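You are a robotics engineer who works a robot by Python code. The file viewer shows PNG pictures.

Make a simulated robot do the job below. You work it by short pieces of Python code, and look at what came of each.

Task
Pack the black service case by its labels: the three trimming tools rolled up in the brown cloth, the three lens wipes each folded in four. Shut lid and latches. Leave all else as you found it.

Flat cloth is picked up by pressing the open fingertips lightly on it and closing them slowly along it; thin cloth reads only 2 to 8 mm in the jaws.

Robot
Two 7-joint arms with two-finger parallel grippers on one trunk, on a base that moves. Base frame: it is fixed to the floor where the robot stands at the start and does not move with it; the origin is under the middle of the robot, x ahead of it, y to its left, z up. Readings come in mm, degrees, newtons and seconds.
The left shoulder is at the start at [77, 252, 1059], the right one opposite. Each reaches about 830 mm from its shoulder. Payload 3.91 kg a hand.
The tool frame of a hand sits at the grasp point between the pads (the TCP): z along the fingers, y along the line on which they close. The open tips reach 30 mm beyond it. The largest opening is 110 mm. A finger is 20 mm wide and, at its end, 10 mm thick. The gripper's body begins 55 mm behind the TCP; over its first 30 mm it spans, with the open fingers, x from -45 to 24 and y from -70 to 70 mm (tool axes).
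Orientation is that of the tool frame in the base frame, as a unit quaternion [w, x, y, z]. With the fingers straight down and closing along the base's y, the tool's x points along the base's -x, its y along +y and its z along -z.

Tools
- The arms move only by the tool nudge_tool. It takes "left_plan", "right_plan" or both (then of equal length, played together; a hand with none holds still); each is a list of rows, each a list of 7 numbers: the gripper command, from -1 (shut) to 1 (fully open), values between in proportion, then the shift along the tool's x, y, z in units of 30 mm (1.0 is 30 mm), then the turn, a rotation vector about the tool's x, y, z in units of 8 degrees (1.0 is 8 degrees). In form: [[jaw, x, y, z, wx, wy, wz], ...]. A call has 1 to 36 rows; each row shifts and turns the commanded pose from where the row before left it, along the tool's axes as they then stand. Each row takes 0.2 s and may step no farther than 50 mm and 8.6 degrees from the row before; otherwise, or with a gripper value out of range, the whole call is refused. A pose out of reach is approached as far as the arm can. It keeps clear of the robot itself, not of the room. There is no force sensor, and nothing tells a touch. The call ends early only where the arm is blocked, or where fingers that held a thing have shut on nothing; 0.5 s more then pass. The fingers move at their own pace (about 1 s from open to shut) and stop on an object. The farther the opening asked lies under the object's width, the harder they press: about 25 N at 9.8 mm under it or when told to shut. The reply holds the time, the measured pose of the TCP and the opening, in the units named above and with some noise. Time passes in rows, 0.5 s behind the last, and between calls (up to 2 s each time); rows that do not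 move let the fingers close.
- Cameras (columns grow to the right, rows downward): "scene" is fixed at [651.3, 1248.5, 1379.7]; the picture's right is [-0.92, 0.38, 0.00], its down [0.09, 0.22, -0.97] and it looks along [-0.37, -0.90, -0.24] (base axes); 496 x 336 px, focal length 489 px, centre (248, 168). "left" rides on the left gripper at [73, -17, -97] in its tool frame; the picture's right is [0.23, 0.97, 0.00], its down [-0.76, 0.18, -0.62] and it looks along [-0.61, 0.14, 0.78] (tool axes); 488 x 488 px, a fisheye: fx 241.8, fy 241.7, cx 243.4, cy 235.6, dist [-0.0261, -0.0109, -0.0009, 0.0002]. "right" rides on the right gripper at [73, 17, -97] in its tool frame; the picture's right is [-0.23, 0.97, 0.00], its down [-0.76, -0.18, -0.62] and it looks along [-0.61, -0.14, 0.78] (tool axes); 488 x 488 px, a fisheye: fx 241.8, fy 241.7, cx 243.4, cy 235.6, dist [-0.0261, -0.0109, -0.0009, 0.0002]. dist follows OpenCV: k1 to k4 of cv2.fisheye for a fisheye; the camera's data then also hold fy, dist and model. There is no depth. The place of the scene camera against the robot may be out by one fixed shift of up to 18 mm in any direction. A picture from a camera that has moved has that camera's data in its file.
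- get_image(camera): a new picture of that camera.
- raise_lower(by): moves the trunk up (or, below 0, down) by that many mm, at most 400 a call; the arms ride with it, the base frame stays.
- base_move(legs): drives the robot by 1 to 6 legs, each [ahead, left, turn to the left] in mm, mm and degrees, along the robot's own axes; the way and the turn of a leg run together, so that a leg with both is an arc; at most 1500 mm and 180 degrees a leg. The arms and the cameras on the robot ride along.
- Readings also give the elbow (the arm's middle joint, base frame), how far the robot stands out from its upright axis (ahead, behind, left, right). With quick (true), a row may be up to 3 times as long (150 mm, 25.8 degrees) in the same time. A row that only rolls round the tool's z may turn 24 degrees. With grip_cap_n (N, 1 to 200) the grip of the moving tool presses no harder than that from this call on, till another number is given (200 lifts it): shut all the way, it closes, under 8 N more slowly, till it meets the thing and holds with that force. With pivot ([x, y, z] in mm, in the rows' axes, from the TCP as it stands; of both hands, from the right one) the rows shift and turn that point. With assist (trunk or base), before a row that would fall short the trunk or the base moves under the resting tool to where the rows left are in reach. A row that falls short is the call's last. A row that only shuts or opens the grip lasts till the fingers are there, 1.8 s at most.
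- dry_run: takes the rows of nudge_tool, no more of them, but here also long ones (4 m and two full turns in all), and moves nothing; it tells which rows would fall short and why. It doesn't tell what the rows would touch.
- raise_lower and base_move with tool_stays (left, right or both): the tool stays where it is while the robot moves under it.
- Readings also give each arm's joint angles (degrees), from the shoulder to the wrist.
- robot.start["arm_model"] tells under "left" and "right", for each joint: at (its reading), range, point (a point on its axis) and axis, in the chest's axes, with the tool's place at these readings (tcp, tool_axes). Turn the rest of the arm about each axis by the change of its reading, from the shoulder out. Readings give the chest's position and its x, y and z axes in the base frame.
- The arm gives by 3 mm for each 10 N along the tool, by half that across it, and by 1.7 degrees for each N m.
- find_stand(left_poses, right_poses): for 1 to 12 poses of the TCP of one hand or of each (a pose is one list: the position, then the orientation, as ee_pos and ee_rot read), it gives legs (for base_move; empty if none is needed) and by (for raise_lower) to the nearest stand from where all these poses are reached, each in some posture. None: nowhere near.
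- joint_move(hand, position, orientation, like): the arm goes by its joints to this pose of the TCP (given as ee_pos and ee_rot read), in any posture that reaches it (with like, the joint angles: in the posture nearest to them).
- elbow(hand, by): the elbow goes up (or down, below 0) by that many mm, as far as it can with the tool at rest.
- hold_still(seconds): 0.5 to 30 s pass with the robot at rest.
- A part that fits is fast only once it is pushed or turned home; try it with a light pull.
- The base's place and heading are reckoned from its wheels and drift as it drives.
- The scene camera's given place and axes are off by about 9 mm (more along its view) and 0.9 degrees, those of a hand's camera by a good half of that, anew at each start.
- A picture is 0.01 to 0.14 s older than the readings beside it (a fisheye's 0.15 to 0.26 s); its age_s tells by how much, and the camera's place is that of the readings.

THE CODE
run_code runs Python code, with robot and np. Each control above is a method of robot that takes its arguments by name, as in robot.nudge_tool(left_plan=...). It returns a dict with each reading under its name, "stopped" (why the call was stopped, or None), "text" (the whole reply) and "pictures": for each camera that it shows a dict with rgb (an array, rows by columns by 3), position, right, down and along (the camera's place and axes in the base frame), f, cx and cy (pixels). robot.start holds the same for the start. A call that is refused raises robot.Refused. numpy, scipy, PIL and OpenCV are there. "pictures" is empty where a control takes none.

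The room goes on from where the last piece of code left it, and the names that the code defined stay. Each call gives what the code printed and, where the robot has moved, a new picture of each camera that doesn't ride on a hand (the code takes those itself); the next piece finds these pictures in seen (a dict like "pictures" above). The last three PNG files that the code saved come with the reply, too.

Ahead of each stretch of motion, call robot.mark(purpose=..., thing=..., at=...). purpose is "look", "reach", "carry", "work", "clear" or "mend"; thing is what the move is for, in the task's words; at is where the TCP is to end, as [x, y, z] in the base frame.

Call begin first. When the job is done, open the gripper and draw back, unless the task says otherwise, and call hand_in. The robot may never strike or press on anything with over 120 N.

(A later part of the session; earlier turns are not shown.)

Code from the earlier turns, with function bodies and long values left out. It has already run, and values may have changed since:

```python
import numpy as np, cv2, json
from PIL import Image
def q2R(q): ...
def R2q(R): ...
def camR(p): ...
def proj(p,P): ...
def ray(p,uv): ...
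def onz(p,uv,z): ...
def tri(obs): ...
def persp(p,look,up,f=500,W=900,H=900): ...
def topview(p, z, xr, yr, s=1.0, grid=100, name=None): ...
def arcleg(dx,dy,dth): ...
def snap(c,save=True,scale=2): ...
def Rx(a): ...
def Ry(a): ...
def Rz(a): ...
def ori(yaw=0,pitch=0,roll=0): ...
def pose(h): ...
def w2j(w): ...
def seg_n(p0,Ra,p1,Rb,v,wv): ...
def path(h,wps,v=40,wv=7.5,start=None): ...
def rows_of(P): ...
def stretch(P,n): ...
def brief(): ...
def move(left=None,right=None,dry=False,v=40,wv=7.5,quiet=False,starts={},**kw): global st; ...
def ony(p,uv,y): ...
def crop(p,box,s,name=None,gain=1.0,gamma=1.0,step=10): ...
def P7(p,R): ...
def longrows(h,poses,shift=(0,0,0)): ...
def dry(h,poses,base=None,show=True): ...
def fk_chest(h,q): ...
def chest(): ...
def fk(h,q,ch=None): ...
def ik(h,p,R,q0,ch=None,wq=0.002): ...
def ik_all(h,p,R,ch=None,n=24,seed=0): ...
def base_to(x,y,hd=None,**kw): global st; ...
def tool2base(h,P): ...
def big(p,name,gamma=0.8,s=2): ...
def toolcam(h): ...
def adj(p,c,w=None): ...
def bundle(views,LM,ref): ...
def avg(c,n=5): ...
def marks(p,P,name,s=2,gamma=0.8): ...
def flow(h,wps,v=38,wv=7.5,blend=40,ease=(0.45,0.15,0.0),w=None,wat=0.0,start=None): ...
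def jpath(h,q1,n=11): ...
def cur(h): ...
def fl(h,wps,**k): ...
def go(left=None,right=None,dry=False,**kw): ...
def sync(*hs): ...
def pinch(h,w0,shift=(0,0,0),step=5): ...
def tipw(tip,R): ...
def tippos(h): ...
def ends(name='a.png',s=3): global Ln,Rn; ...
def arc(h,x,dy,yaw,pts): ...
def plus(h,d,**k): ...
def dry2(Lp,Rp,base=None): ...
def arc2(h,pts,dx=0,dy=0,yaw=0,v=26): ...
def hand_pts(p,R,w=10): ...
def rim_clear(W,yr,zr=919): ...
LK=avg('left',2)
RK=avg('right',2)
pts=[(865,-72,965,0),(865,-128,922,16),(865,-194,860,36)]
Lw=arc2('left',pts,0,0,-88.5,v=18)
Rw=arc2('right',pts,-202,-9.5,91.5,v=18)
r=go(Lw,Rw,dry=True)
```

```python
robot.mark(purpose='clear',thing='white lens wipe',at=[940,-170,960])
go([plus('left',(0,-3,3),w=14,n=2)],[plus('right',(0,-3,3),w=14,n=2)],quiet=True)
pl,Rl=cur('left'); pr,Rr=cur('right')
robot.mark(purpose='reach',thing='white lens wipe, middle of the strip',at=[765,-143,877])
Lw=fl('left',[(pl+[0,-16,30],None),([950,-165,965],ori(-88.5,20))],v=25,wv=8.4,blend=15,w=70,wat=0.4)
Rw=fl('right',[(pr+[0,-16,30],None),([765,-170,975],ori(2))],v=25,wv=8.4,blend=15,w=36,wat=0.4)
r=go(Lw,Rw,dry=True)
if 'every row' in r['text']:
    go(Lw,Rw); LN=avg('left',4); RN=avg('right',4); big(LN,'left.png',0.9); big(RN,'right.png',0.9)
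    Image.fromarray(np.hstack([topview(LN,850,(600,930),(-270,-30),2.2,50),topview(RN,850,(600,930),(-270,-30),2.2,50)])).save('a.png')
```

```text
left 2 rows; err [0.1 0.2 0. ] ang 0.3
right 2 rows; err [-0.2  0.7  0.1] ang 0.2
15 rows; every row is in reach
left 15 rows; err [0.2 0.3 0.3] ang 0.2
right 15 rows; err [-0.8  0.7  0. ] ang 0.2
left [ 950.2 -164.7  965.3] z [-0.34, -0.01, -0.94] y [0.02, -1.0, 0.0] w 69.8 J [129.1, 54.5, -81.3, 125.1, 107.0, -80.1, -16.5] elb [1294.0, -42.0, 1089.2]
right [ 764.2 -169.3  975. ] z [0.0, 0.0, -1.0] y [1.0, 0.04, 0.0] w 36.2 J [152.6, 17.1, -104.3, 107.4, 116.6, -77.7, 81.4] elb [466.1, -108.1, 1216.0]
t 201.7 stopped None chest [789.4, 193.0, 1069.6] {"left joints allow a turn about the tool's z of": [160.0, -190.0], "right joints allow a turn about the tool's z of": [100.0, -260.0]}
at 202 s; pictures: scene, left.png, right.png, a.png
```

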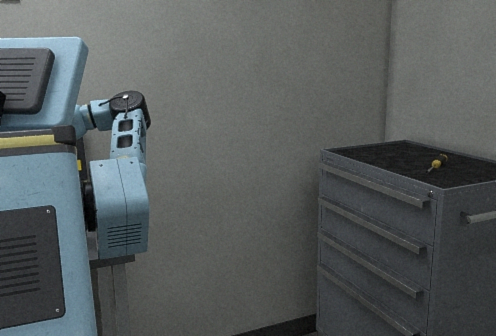

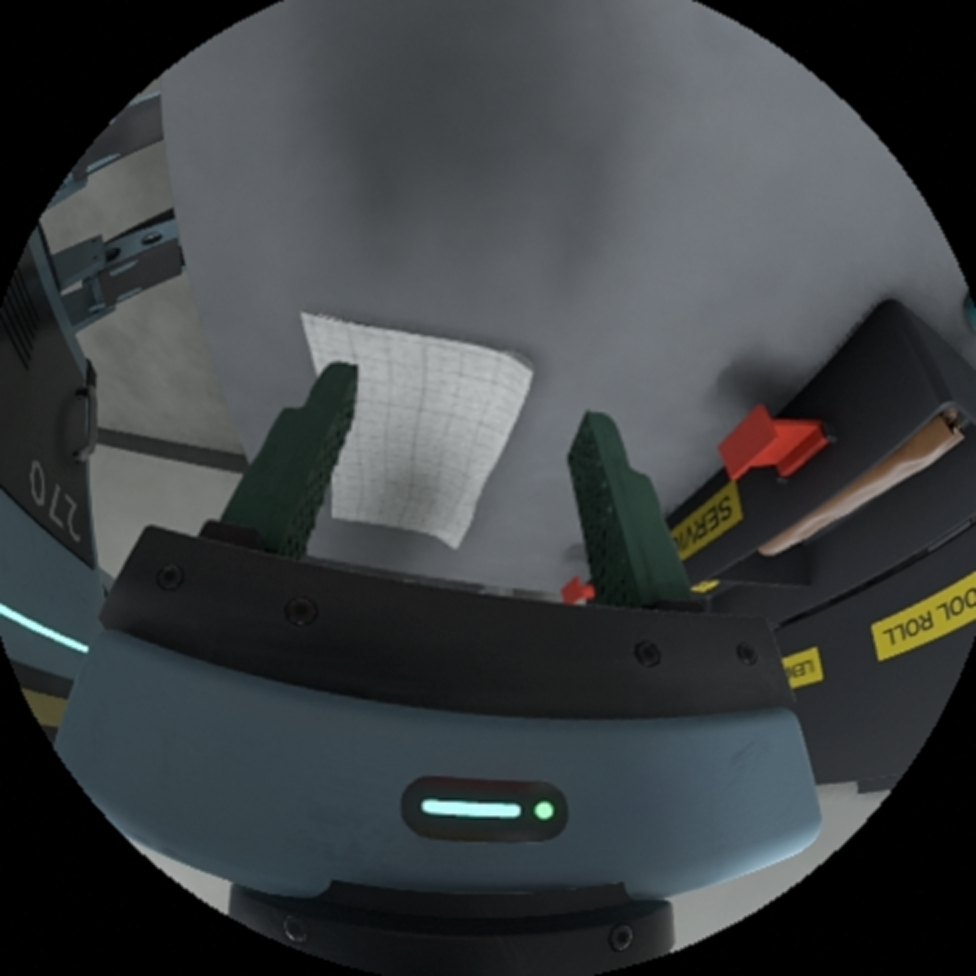

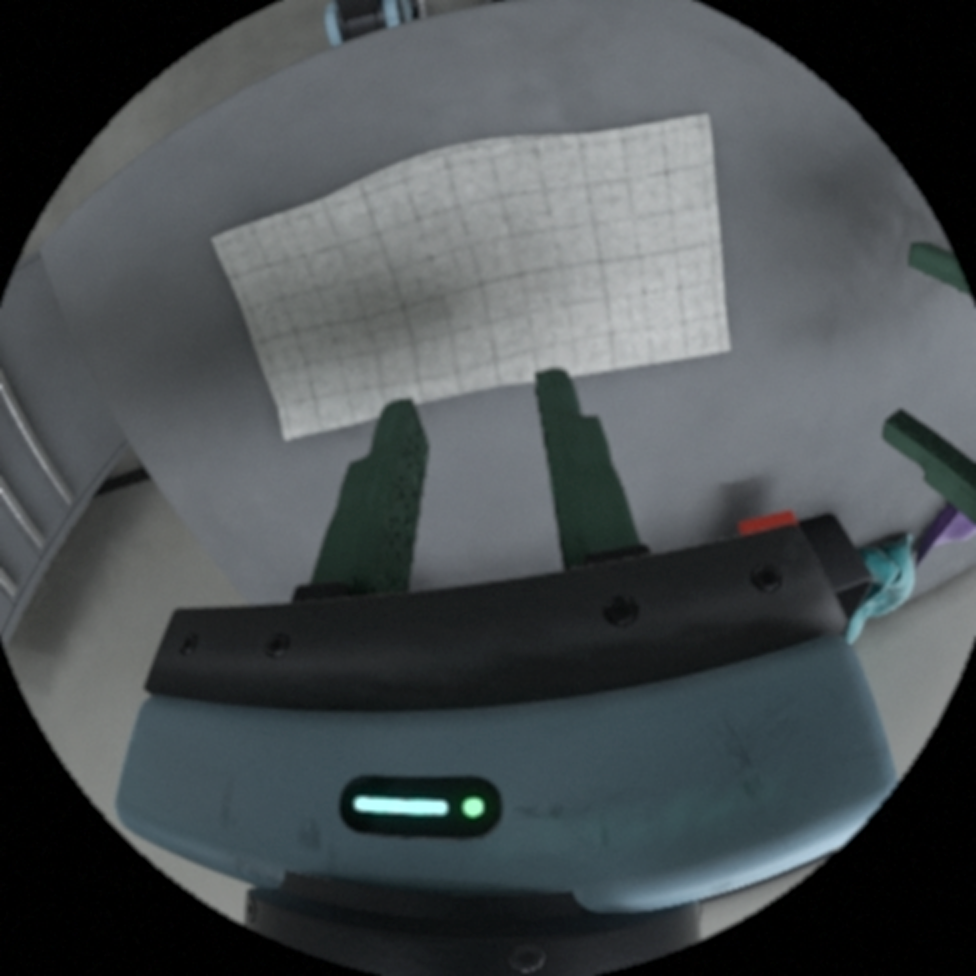

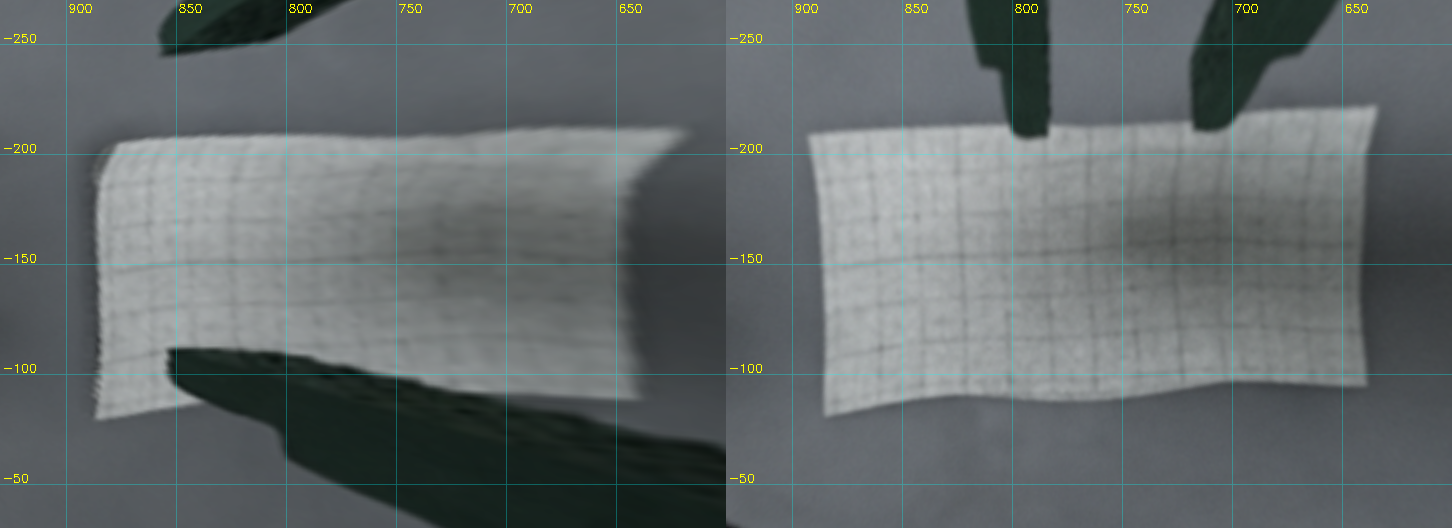

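```python
go(None,fl('right',[([763,-148,915],None),([763,-148,877],None)],v=24,blend=15))
robot.mark(purpose='work',thing='white lens wipe, second fold',at=[763,-160,1010])
go(None,pinch('right',36,step=5.2))
LO=avg('left',2); RO=avg('right',2); crop(LO,(130,140,290,290),6,'a.png',gamma=0.9); big(RO,'right.png',0.9)
```

```text
right 7 rows; err [-0.1  0.5  2.7] ang 0.4
left [ 950.  -164.3  965.5] z [-0.34, -0.01, -0.94] y [0.02, -1.0, 0.0] w 69.8 J [129.1, 54.5, -81.3, 125.1, 107.0, -80.1, -16.5] elb [1294.0, -42.0, 1089.2]
right [ 762.9 -147.5  879.7] z [0.01, 0.0, -1.0] y [1.0, 0.04, 0.01] w 36.3 J [145.6, 15.5, -111.5, 114.9, 105.3, -67.6, 89.6] elb [474.1, -127.9, 1178.0]
t 203.2 stopped None chest [789.4, 193.5, 1069.6] {"right joints allow a turn about the tool's z of": [100.0, -260.0]}
right 9 rows; err [0.3 0.7 2.7] ang 0.2
left [ 950.2 -164.4  965.4] z [-0.34, -0.01, -0.94] y [0.02, -1.0, 0.0] w 69.8 J [129.1, 54.5, -81.3, 125.1, 107.0, -80.1, -16.5] elb [1294.0, -42.0, 1089.2]
right [ 763.3 -147.3  879.7] z [0.0, -0.0, -1.0] y [1.0, 0.04, -0.0] w 2.1 J [145.6, 15.3, -111.4, 114.9, 105.1, -67.9, 90.0] elb [474.9, -128.2, 1178.0]
t 206.8 stopped None chest [789.5, 193.4, 1069.5] {"right joints allow a turn about the tool's z of": [100.0, -260.0]}
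at 207 s; pictures: scene, a.png, right.png
```

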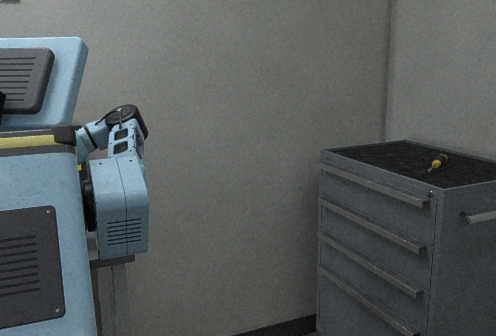

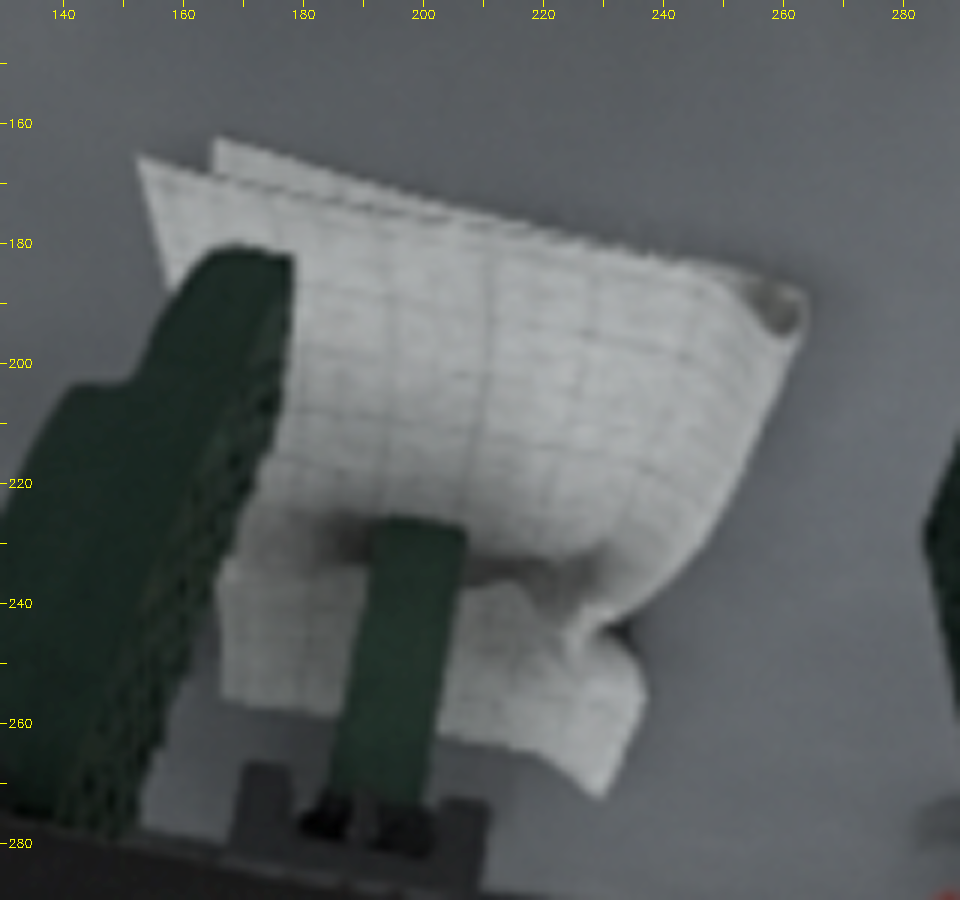

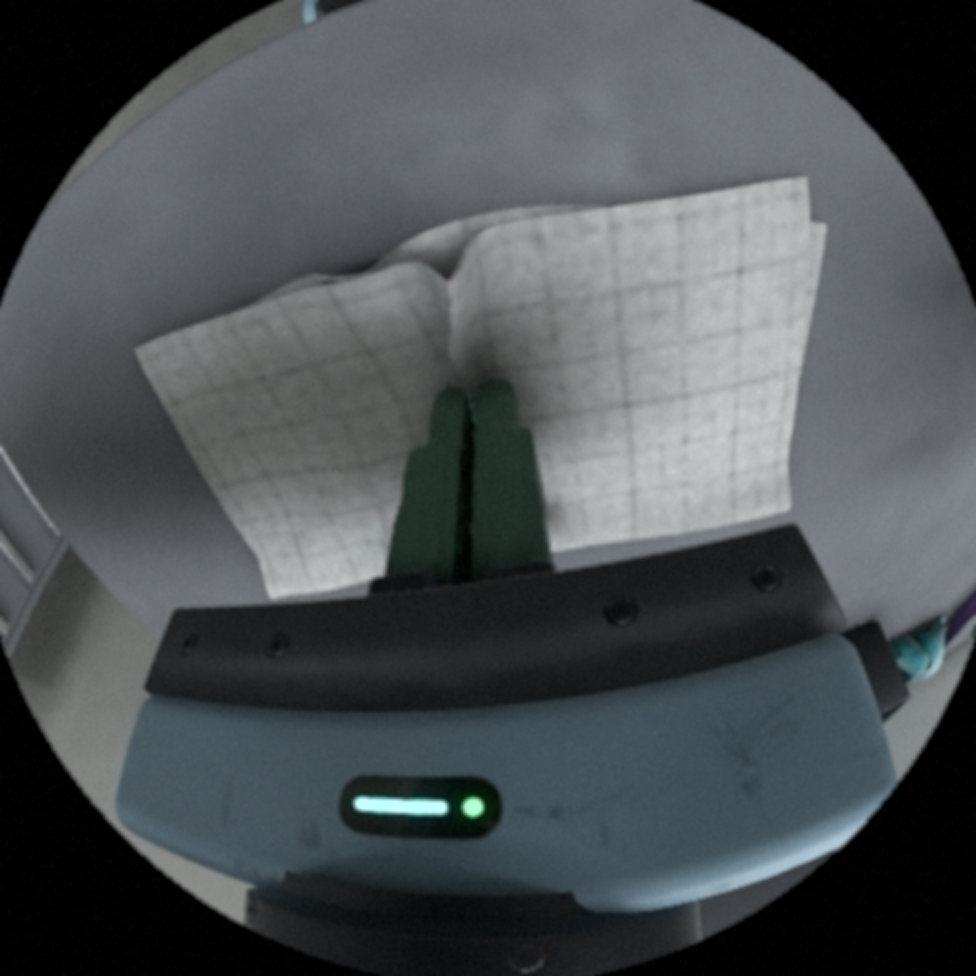

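```python
print('before: L free',onz(RN,(354.7,56.5),850),'R free',onz(RN,(105.5,119),850),'L spine',onz(RN,(365,175),860),'R spine',onz(RN,(142,220),860))
print('top L',onz(RO,(403.5,88),850),'low L',onz(RO,(413,111.5),849),'top R',onz(RO,(67.5,175.5),850),'L spine',onz(RO,(395.5,255),860),'R spine',onz(RO,(134.5,298.5),860))
RO=avg('right',6); crop(RO,(60,80,330,220),5,'a.png',gamma=1.0); topview(RO,850,(620,910),(-240,-50),4,50,'b.png')
```

```text
before: L free [886.5 -80.8 850. ] R free [639.4 -95.2 850. ] L spine [ 888.1 -204.1  860. ] R spine [ 640.8 -216.3  860. ]
top L [871.8 -81.1 850. ] low L [880.1 -95.9 849. ] top R [650.8 -97.  850. ] L spine [ 876.4 -204.5  860. ] R spine [ 653.8 -216.5  860. ]
at 207 s; pictures: a.png, b.png
```

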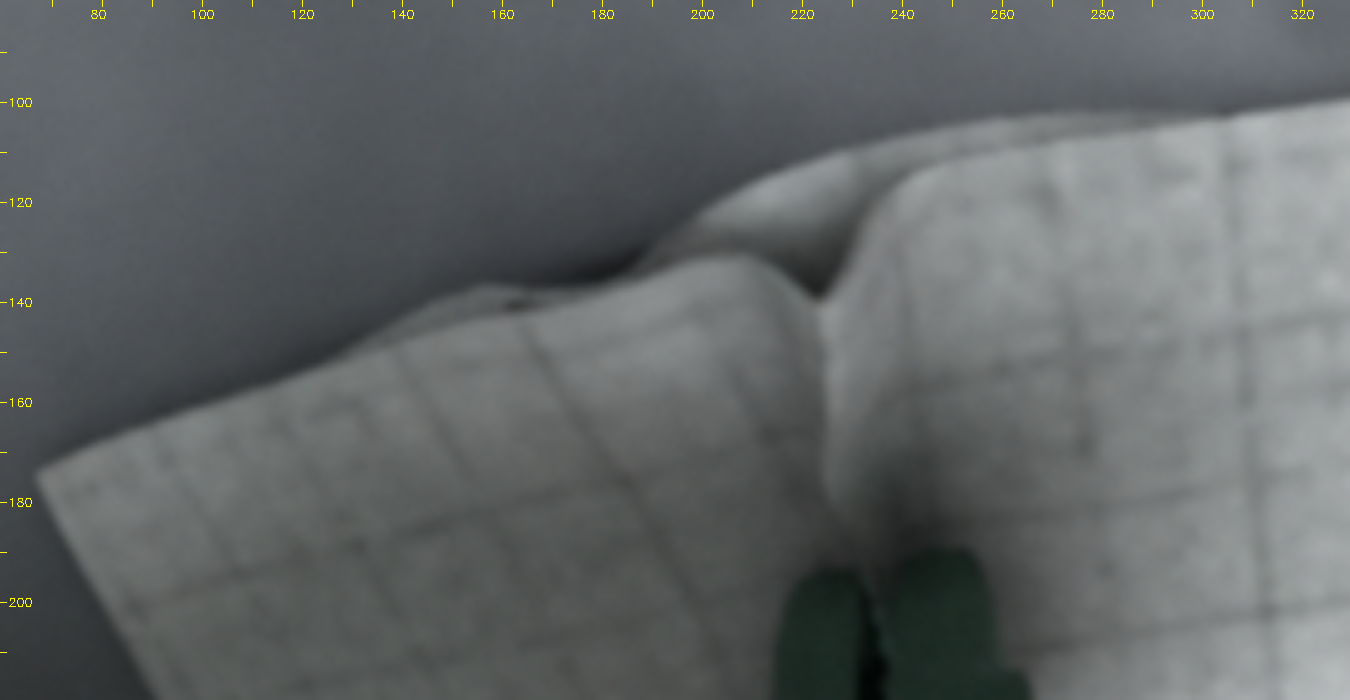

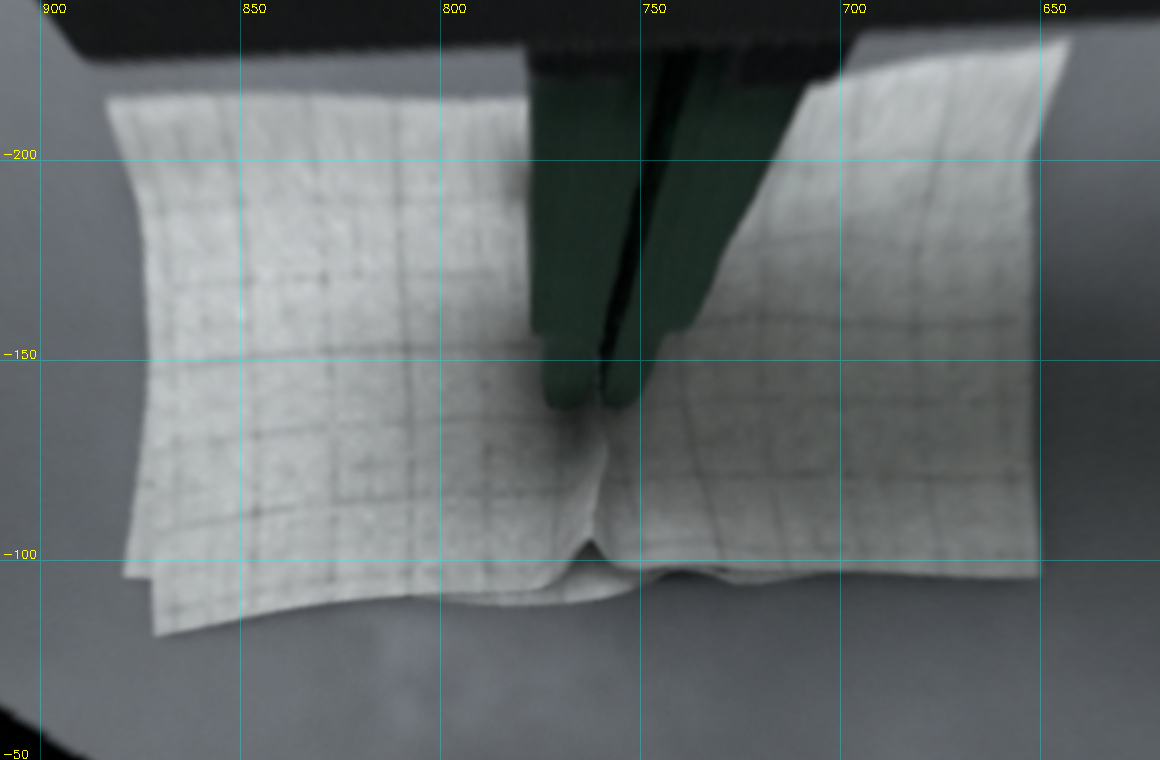

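```python
robot.mark(purpose='mend',thing='white lens wipe, smooth the top layer and bare the lower edge',at=[763,-160,878])
p,R=cur('right')
go(None,[dict(p=p+np.array([0,-12*i/6,0.5]),w=w,n=1) for i,w in zip(range(1,7),[8,13,18,23,27,31])]+[dict(n=2)])
RP=avg('right',5); big(RP,'right.png',1.0); topview(RP,849.5,(620,910),(-240,-50),4,50,'b.png')
```

```text
right 8 rows; err [0.2 2.1 2.2] ang 0.2
left [ 950.1 -164.3  965.4] z [-0.34, -0.01, -0.94] y [0.02, -1.0, 0.0] w 69.8 J [129.1, 54.5, -81.3, 125.1, 107.0, -80.1, -16.5] elb [1294.0, -42.0, 1089.2]
right [ 763.2 -157.9  879.7] z [-0.0, -0.0, -1.0] y [1.0, 0.04, -0.0] w 30.1 J [145.0, 15.4, -111.4, 112.9, 105.3, -68.6, 87.9] elb [473.9, -128.8, 1175.0]
t 208.5 stopped None chest [789.4, 193.5, 1069.6] {"right joints allow a turn about the tool's z of": [100.0, -260.0]}
at 209 s; pictures: scene, right.png, b.png
```

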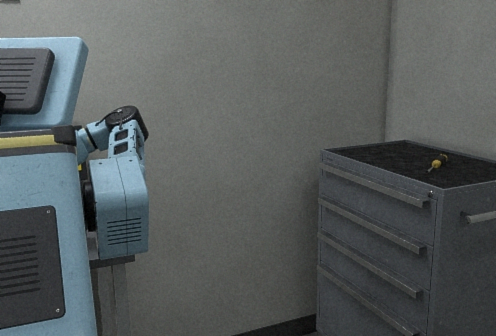

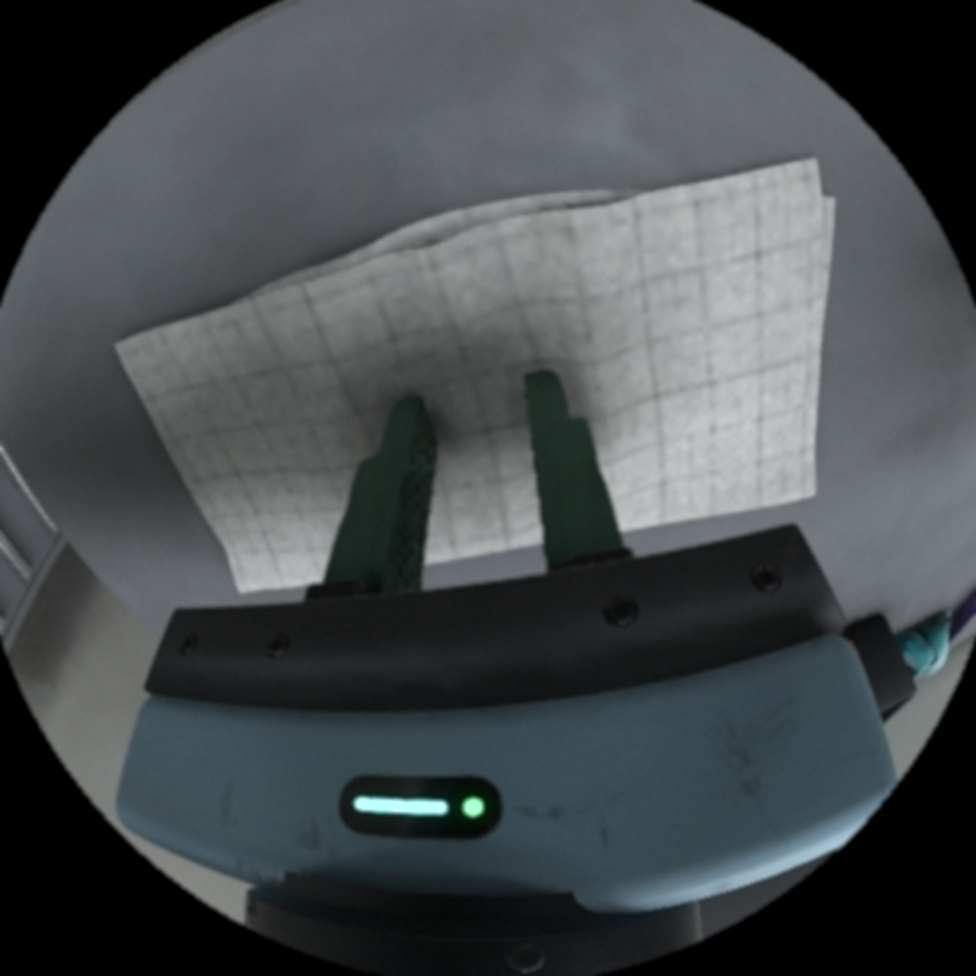

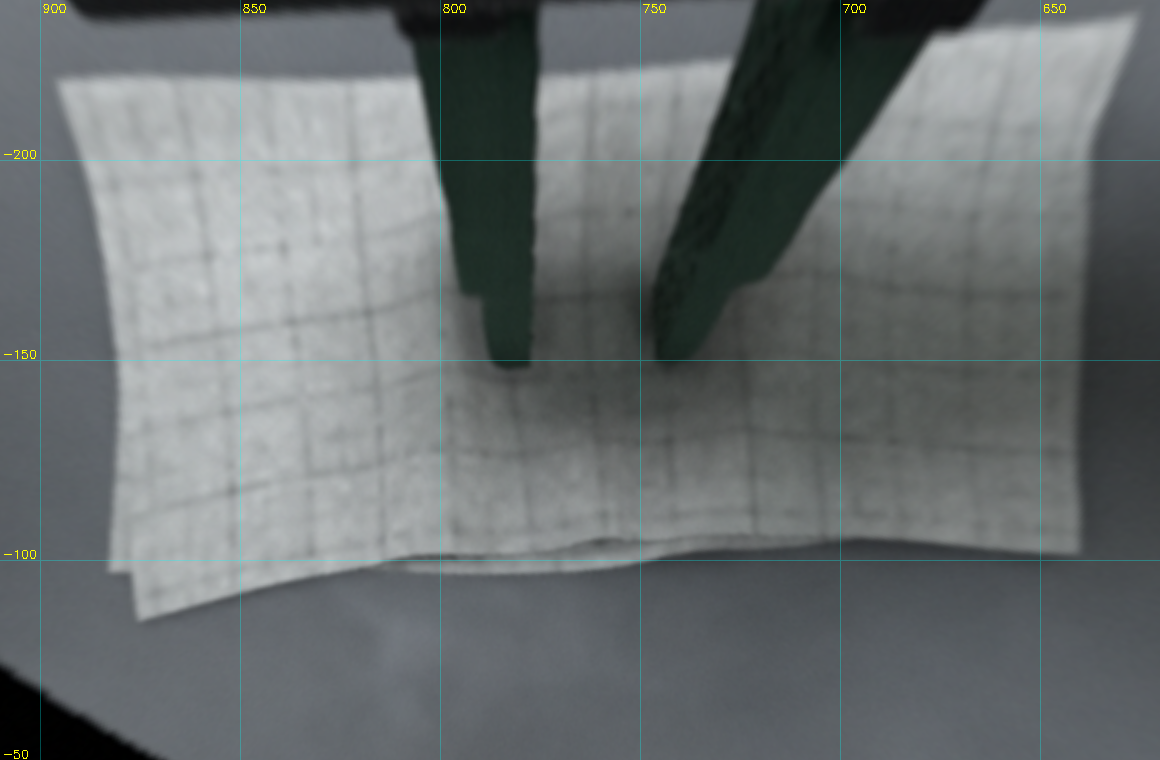

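```python
for pl_,pr_ in [(0,15),(8,18),(15,20)]:
    dry2([tipw([850,-215,930],ori(-140,pl_)),tipw([763,-208,890],ori(-178,pl_)),tipw([763,-208,851],ori(-178,pl_))],
         [tipw([763,-108,890],ori(2,pr_)),tipw([763,-108,890],ori(2,pr_)),tipw([763,-108,852],ori(2,pr_))])
```

```text
None every row is in reach
None every row is in reach
None every row is in reach
at 209 s; pictures: scene
```

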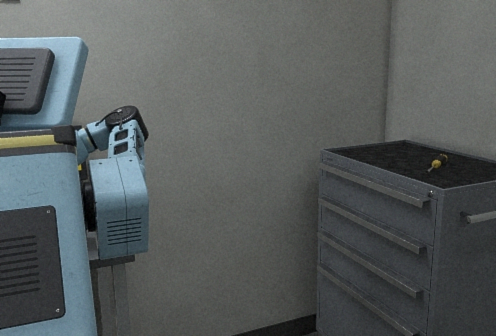

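```python
robot.mark(purpose='reach',thing='white lens wipe, centre line at the fold and at the open edge',at=[763,-206,878])
Lw=fl('left',[tipw([860,-215,935],ori(-140,5)),tipw([764,-207,925],ori(-178,0)),tipw([764,-207,885],ori(-178,0))],w=38,wv=8.4,blend=25)
Rw=fl('right',[tipw([763,-158,880],ori(2,0)),tipw([763,-104,880],ori(2,16)),tipw([763,-104,872],ori(2,16))],w=34,wat=0.3,blend=10,v=20)
Rw=Rw+[dict(n=1)]*max(0,len(Lw)-len(Rw))
r=go(Lw,Rw,dry=True)
if 'every row' in r['text']:
    go(Lw,Rw); LQ=avg('left',4); RQ=avg('right',4); big(LQ,'left.png',1); big(RQ,'right.png',1)
    Image.fromarray(np.vstack([topview(LQ,855,(620,910),(-250,-150),4,50),topview(RQ,849.5,(620,910),(-170,-60),4,50)])).save('a.png')
```

```text
15 rows; every row is in reach
left 15 rows; err [-0.1  0.4 -0.9] ang 0.1
right 15 rows; err [-0.4  1.   0.8] ang 0.2
left [ 763.9 -206.6  914.1] z [0.0, 0.0, -1.0] y [-1.0, -0.03, -0.0] w 37.8 J [126.9, 10.0, -87.4, 95.7, 94.8, -93.0, -91.8] elb [1068.0, -157.0, 1085.9]
right [762.3 -94.7 901.6] z [0.01, -0.27, -0.96] y [1.0, 0.04, 0.0] w 34.1 J [149.1, 13.7, -105.8, 132.3, 88.6, -72.6, 115.1] elb [485.1, -121.1, 1199.9]
t 211.7 stopped None chest [789.4, 193.1, 1069.7] {"left joints allow a turn about the tool's z of": [80.0, -290.0], "right joints allow a turn about the tool's z of": [50.0, -280.0]}
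at 212 s; pictures: scene, left.png, right.png, a.png
```

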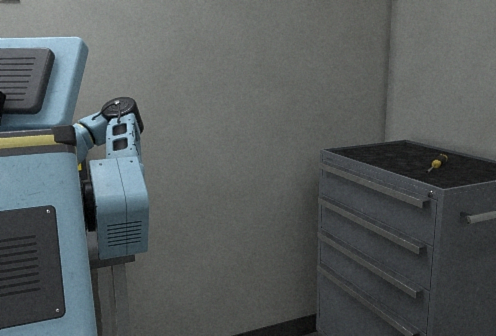

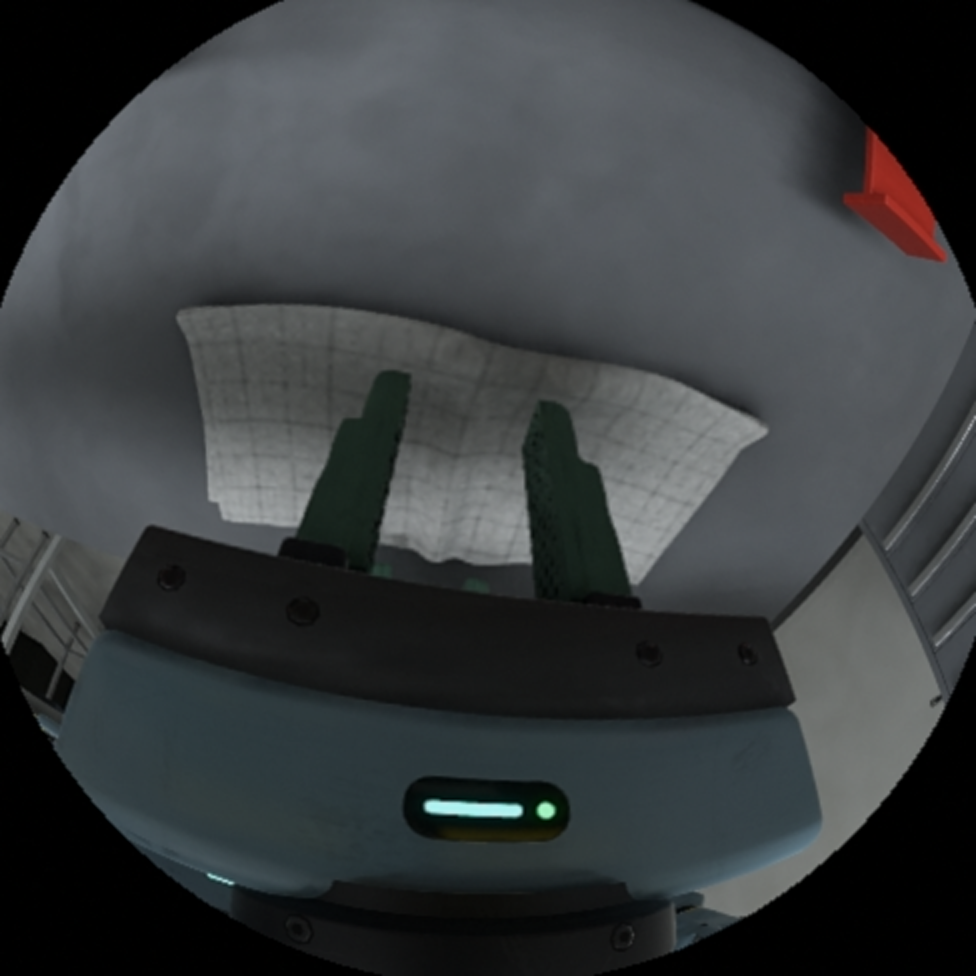

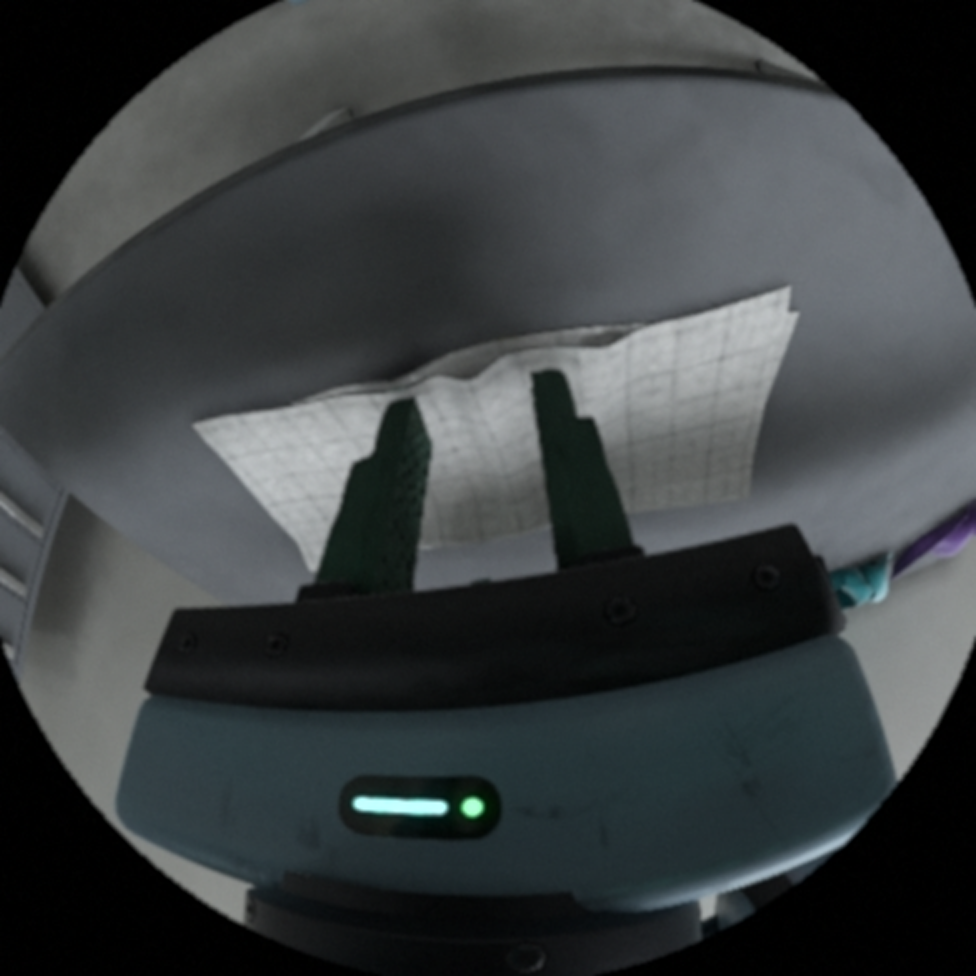

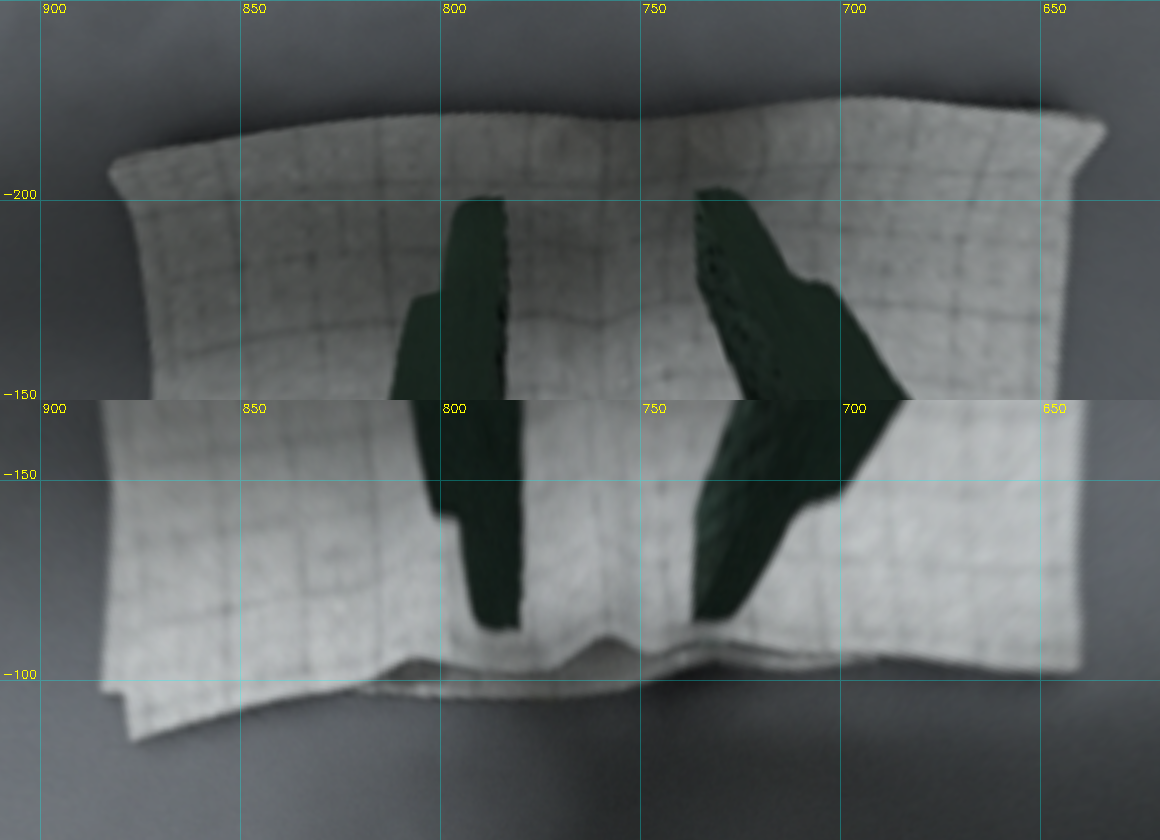

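```python
go(fl('left',[tipw([759.5,-210,847],ori(-178,0))],v=15),None,quiet=True)
robot.mark(purpose='work',thing='white lens wipe, second fold',at=[760,-210,878])
go(pinch('left',38,step=5.5))
LR=avg('left',3); RR=avg('right',5); big(LR,'left.png',1); crop(RR,(120,140,350,290),5,'b.png',gamma=0.9); topview(RR,849.5,(620,910),(-170,-60),4,50,'a.png')
```

```text
left 5 rows; err [ 0.2 -0.1  2.7] ang 0.1
left 9 rows; err [-0.2 -0.2  2.7] ang 0.2
left [ 759.3 -210.2  879.7] z [0.0, -0.0, -1.0] y [-1.0, -0.04, 0.0] w 1.9 J [124.3, 9.3, -90.4, 95.0, 91.7, -89.7, -91.9] elb [1064.0, -158.0, 1070.2]
right [762.1 -95.1 901.8] z [0.01, -0.27, -0.96] y [1.0, 0.04, 0.0] w 34.1 J [149.1, 13.7, -105.9, 132.3, 88.6, -72.6, 114.9] elb [485.1, -121.1, 1199.9]
t 216.7 stopped None chest [789.5, 193.4, 1069.8] {"left joints allow a turn about the tool's z of": [80.0, -260.0]}
at 217 s; pictures: scene, left.png, b.png, a.png
```

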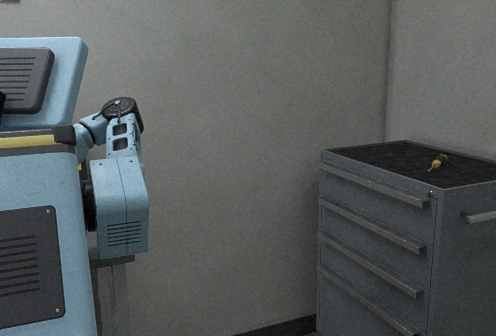

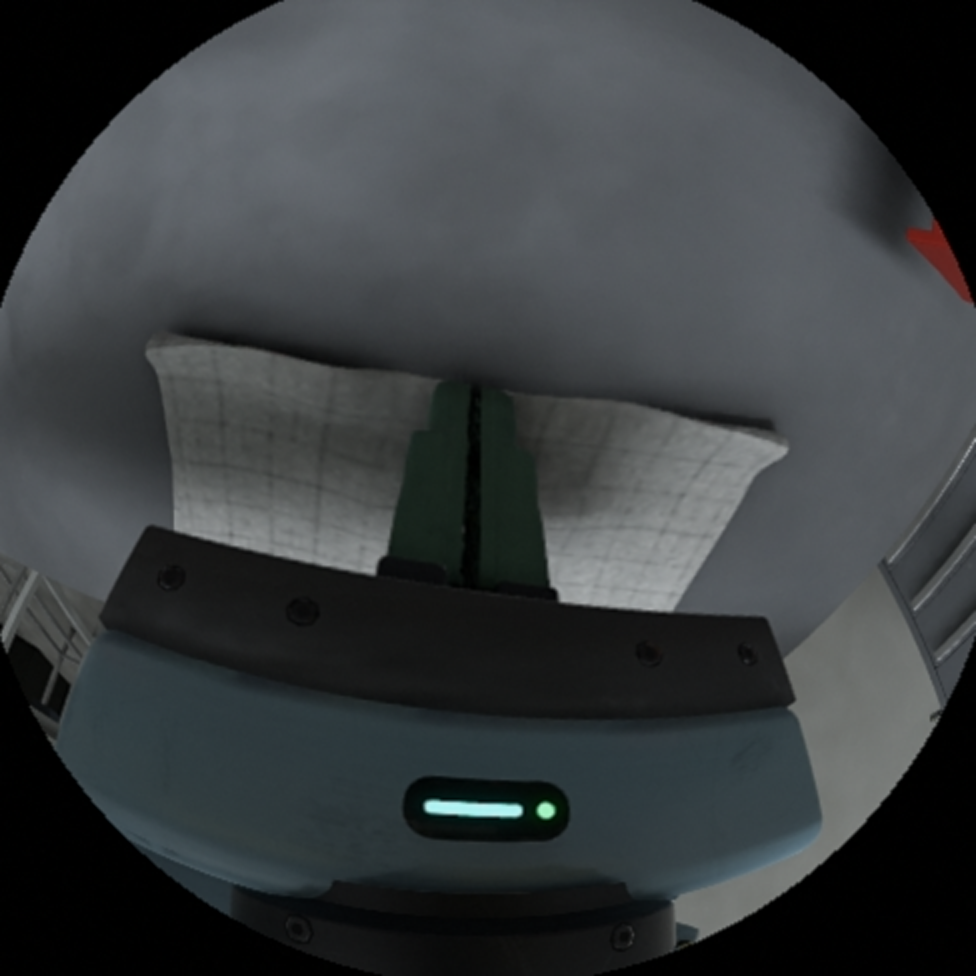

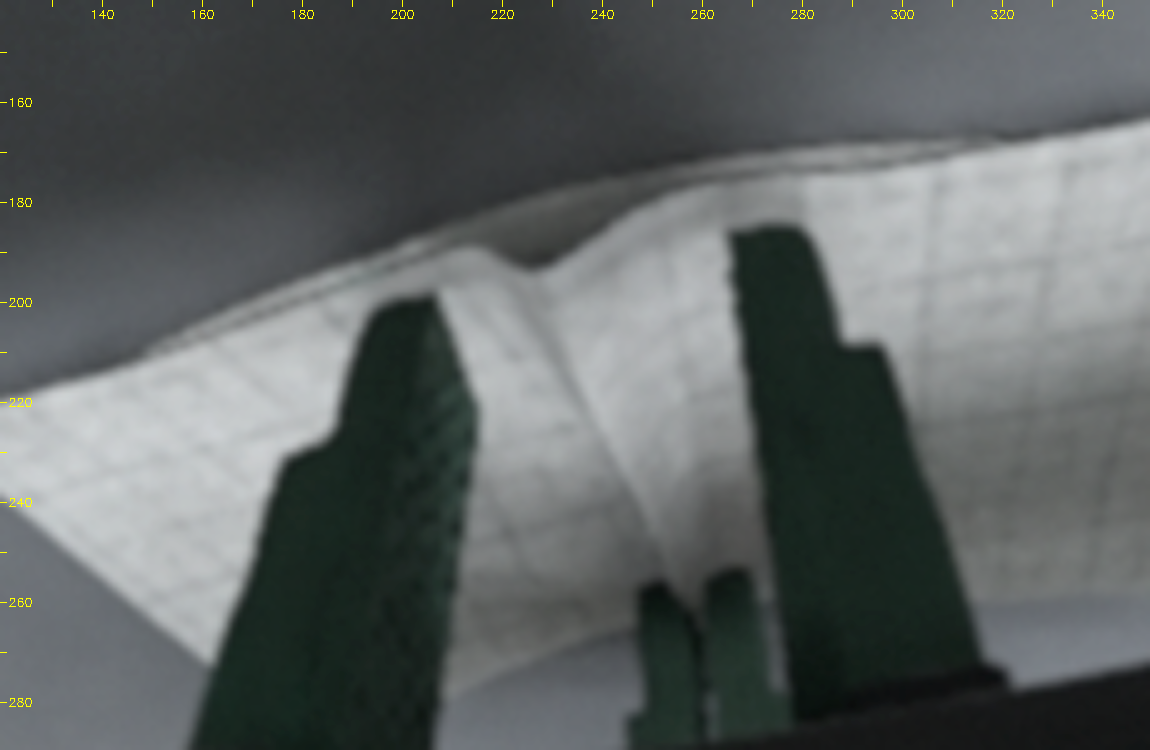

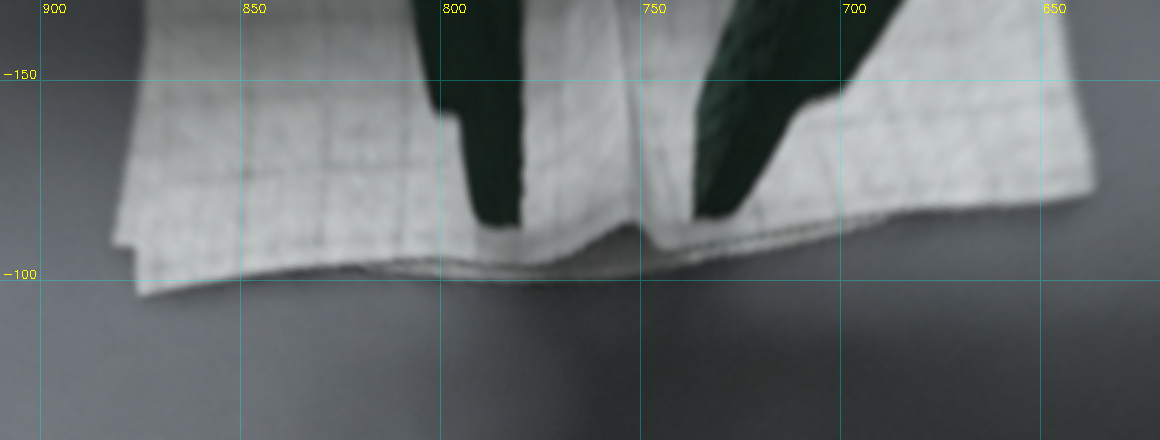

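```python
go(None,fl('right',[tipw([759.8,-112.3,849],ori(6,16))],v=12))
print(tippos('right'))
RS=avg('right',6); crop(RS,(160,160,310,250),8,'b.png',gamma=0.8)
```

```text
right 5 rows; err [0.1 1.6 3.4] ang 0.2
left [ 759.3 -210.2  879.7] z [0.0, -0.0, -1.0] y [-1.0, -0.04, 0.0] w 1.9 J [124.3, 9.3, -90.4, 94.8, 91.7, -89.7, -92.0] elb [1064.0, -158.0, 1070.2]
right [ 759.  -102.5  881.2] z [0.03, -0.27, -0.96] y [0.99, 0.1, 0.0] w 34.1 J [146.4, 14.7, -108.6, 132.3, 83.8, -70.8, 111.5] elb [479.0, -127.0, 1184.1]
t 217.9 stopped None chest [789.5, 194.0, 1070.0] {"right joints allow a turn about the tool's z of": [60.0, -280.0]}
[ 760.  -110.7  852.4]
at 218 s; pictures: scene, b.png
```

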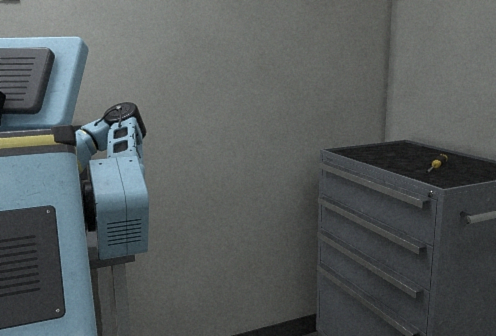

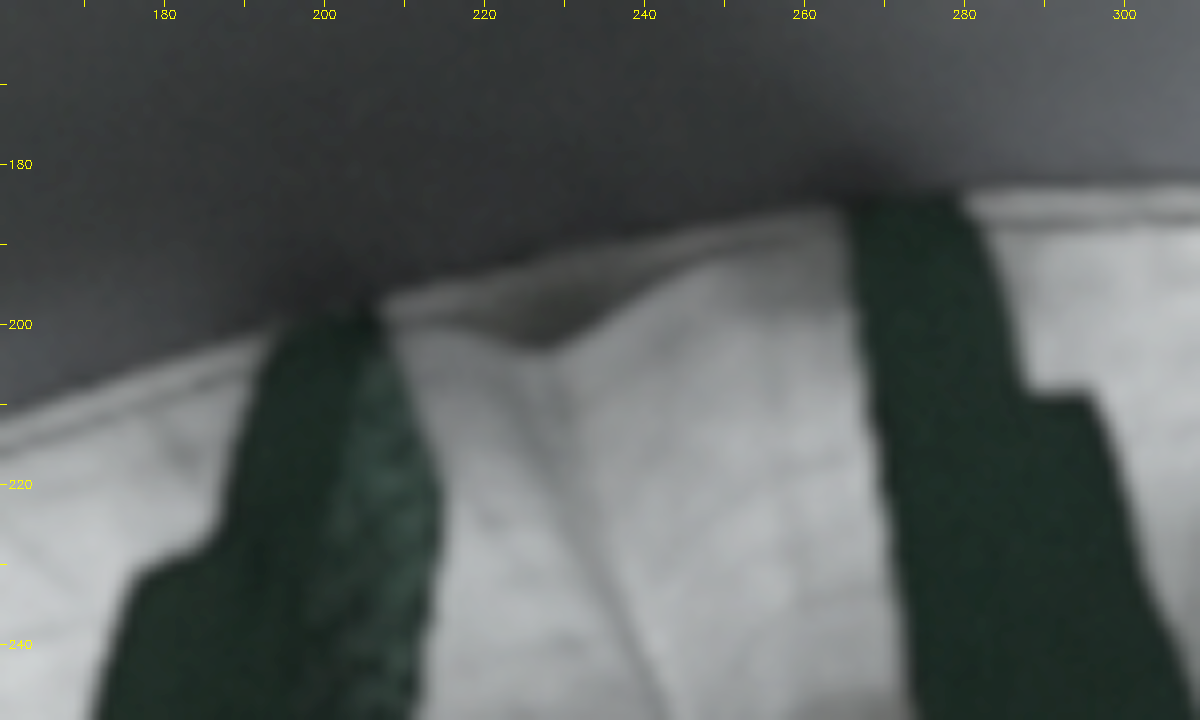

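```python
go(None,pinch('right',34,step=4.9))
RT=avg('right',6); crop(RT,(120,140,350,290),5,'b.png',gamma=0.8); big(RT,'right.png',1)
```

```text
right 9 rows; err [-0.1  1.   3.4] ang 0.3
left [ 759.2 -210.2  879.7] z [0.0, -0.0, -1.0] y [-1.0, -0.04, 0.0] w 1.9 J [124.3, 9.3, -90.4, 94.8, 91.7, -89.8, -92.0] elb [1062.9, -158.1, 1070.1]
right [ 758.8 -103.1  881.2] z [0.03, -0.27, -0.96] y [0.99, 0.11, 0.0] w 8.3 J [146.3, 14.7, -108.5, 132.2, 83.8, -71.0, 111.0] elb [479.0, -127.0, 1184.1]
t 221.1 stopped None chest [789.4, 194.0, 1070.0] {"right joints allow a turn about the tool's z of": [60.0, -280.0]}
at 221 s; pictures: scene, b.png, right.png
```

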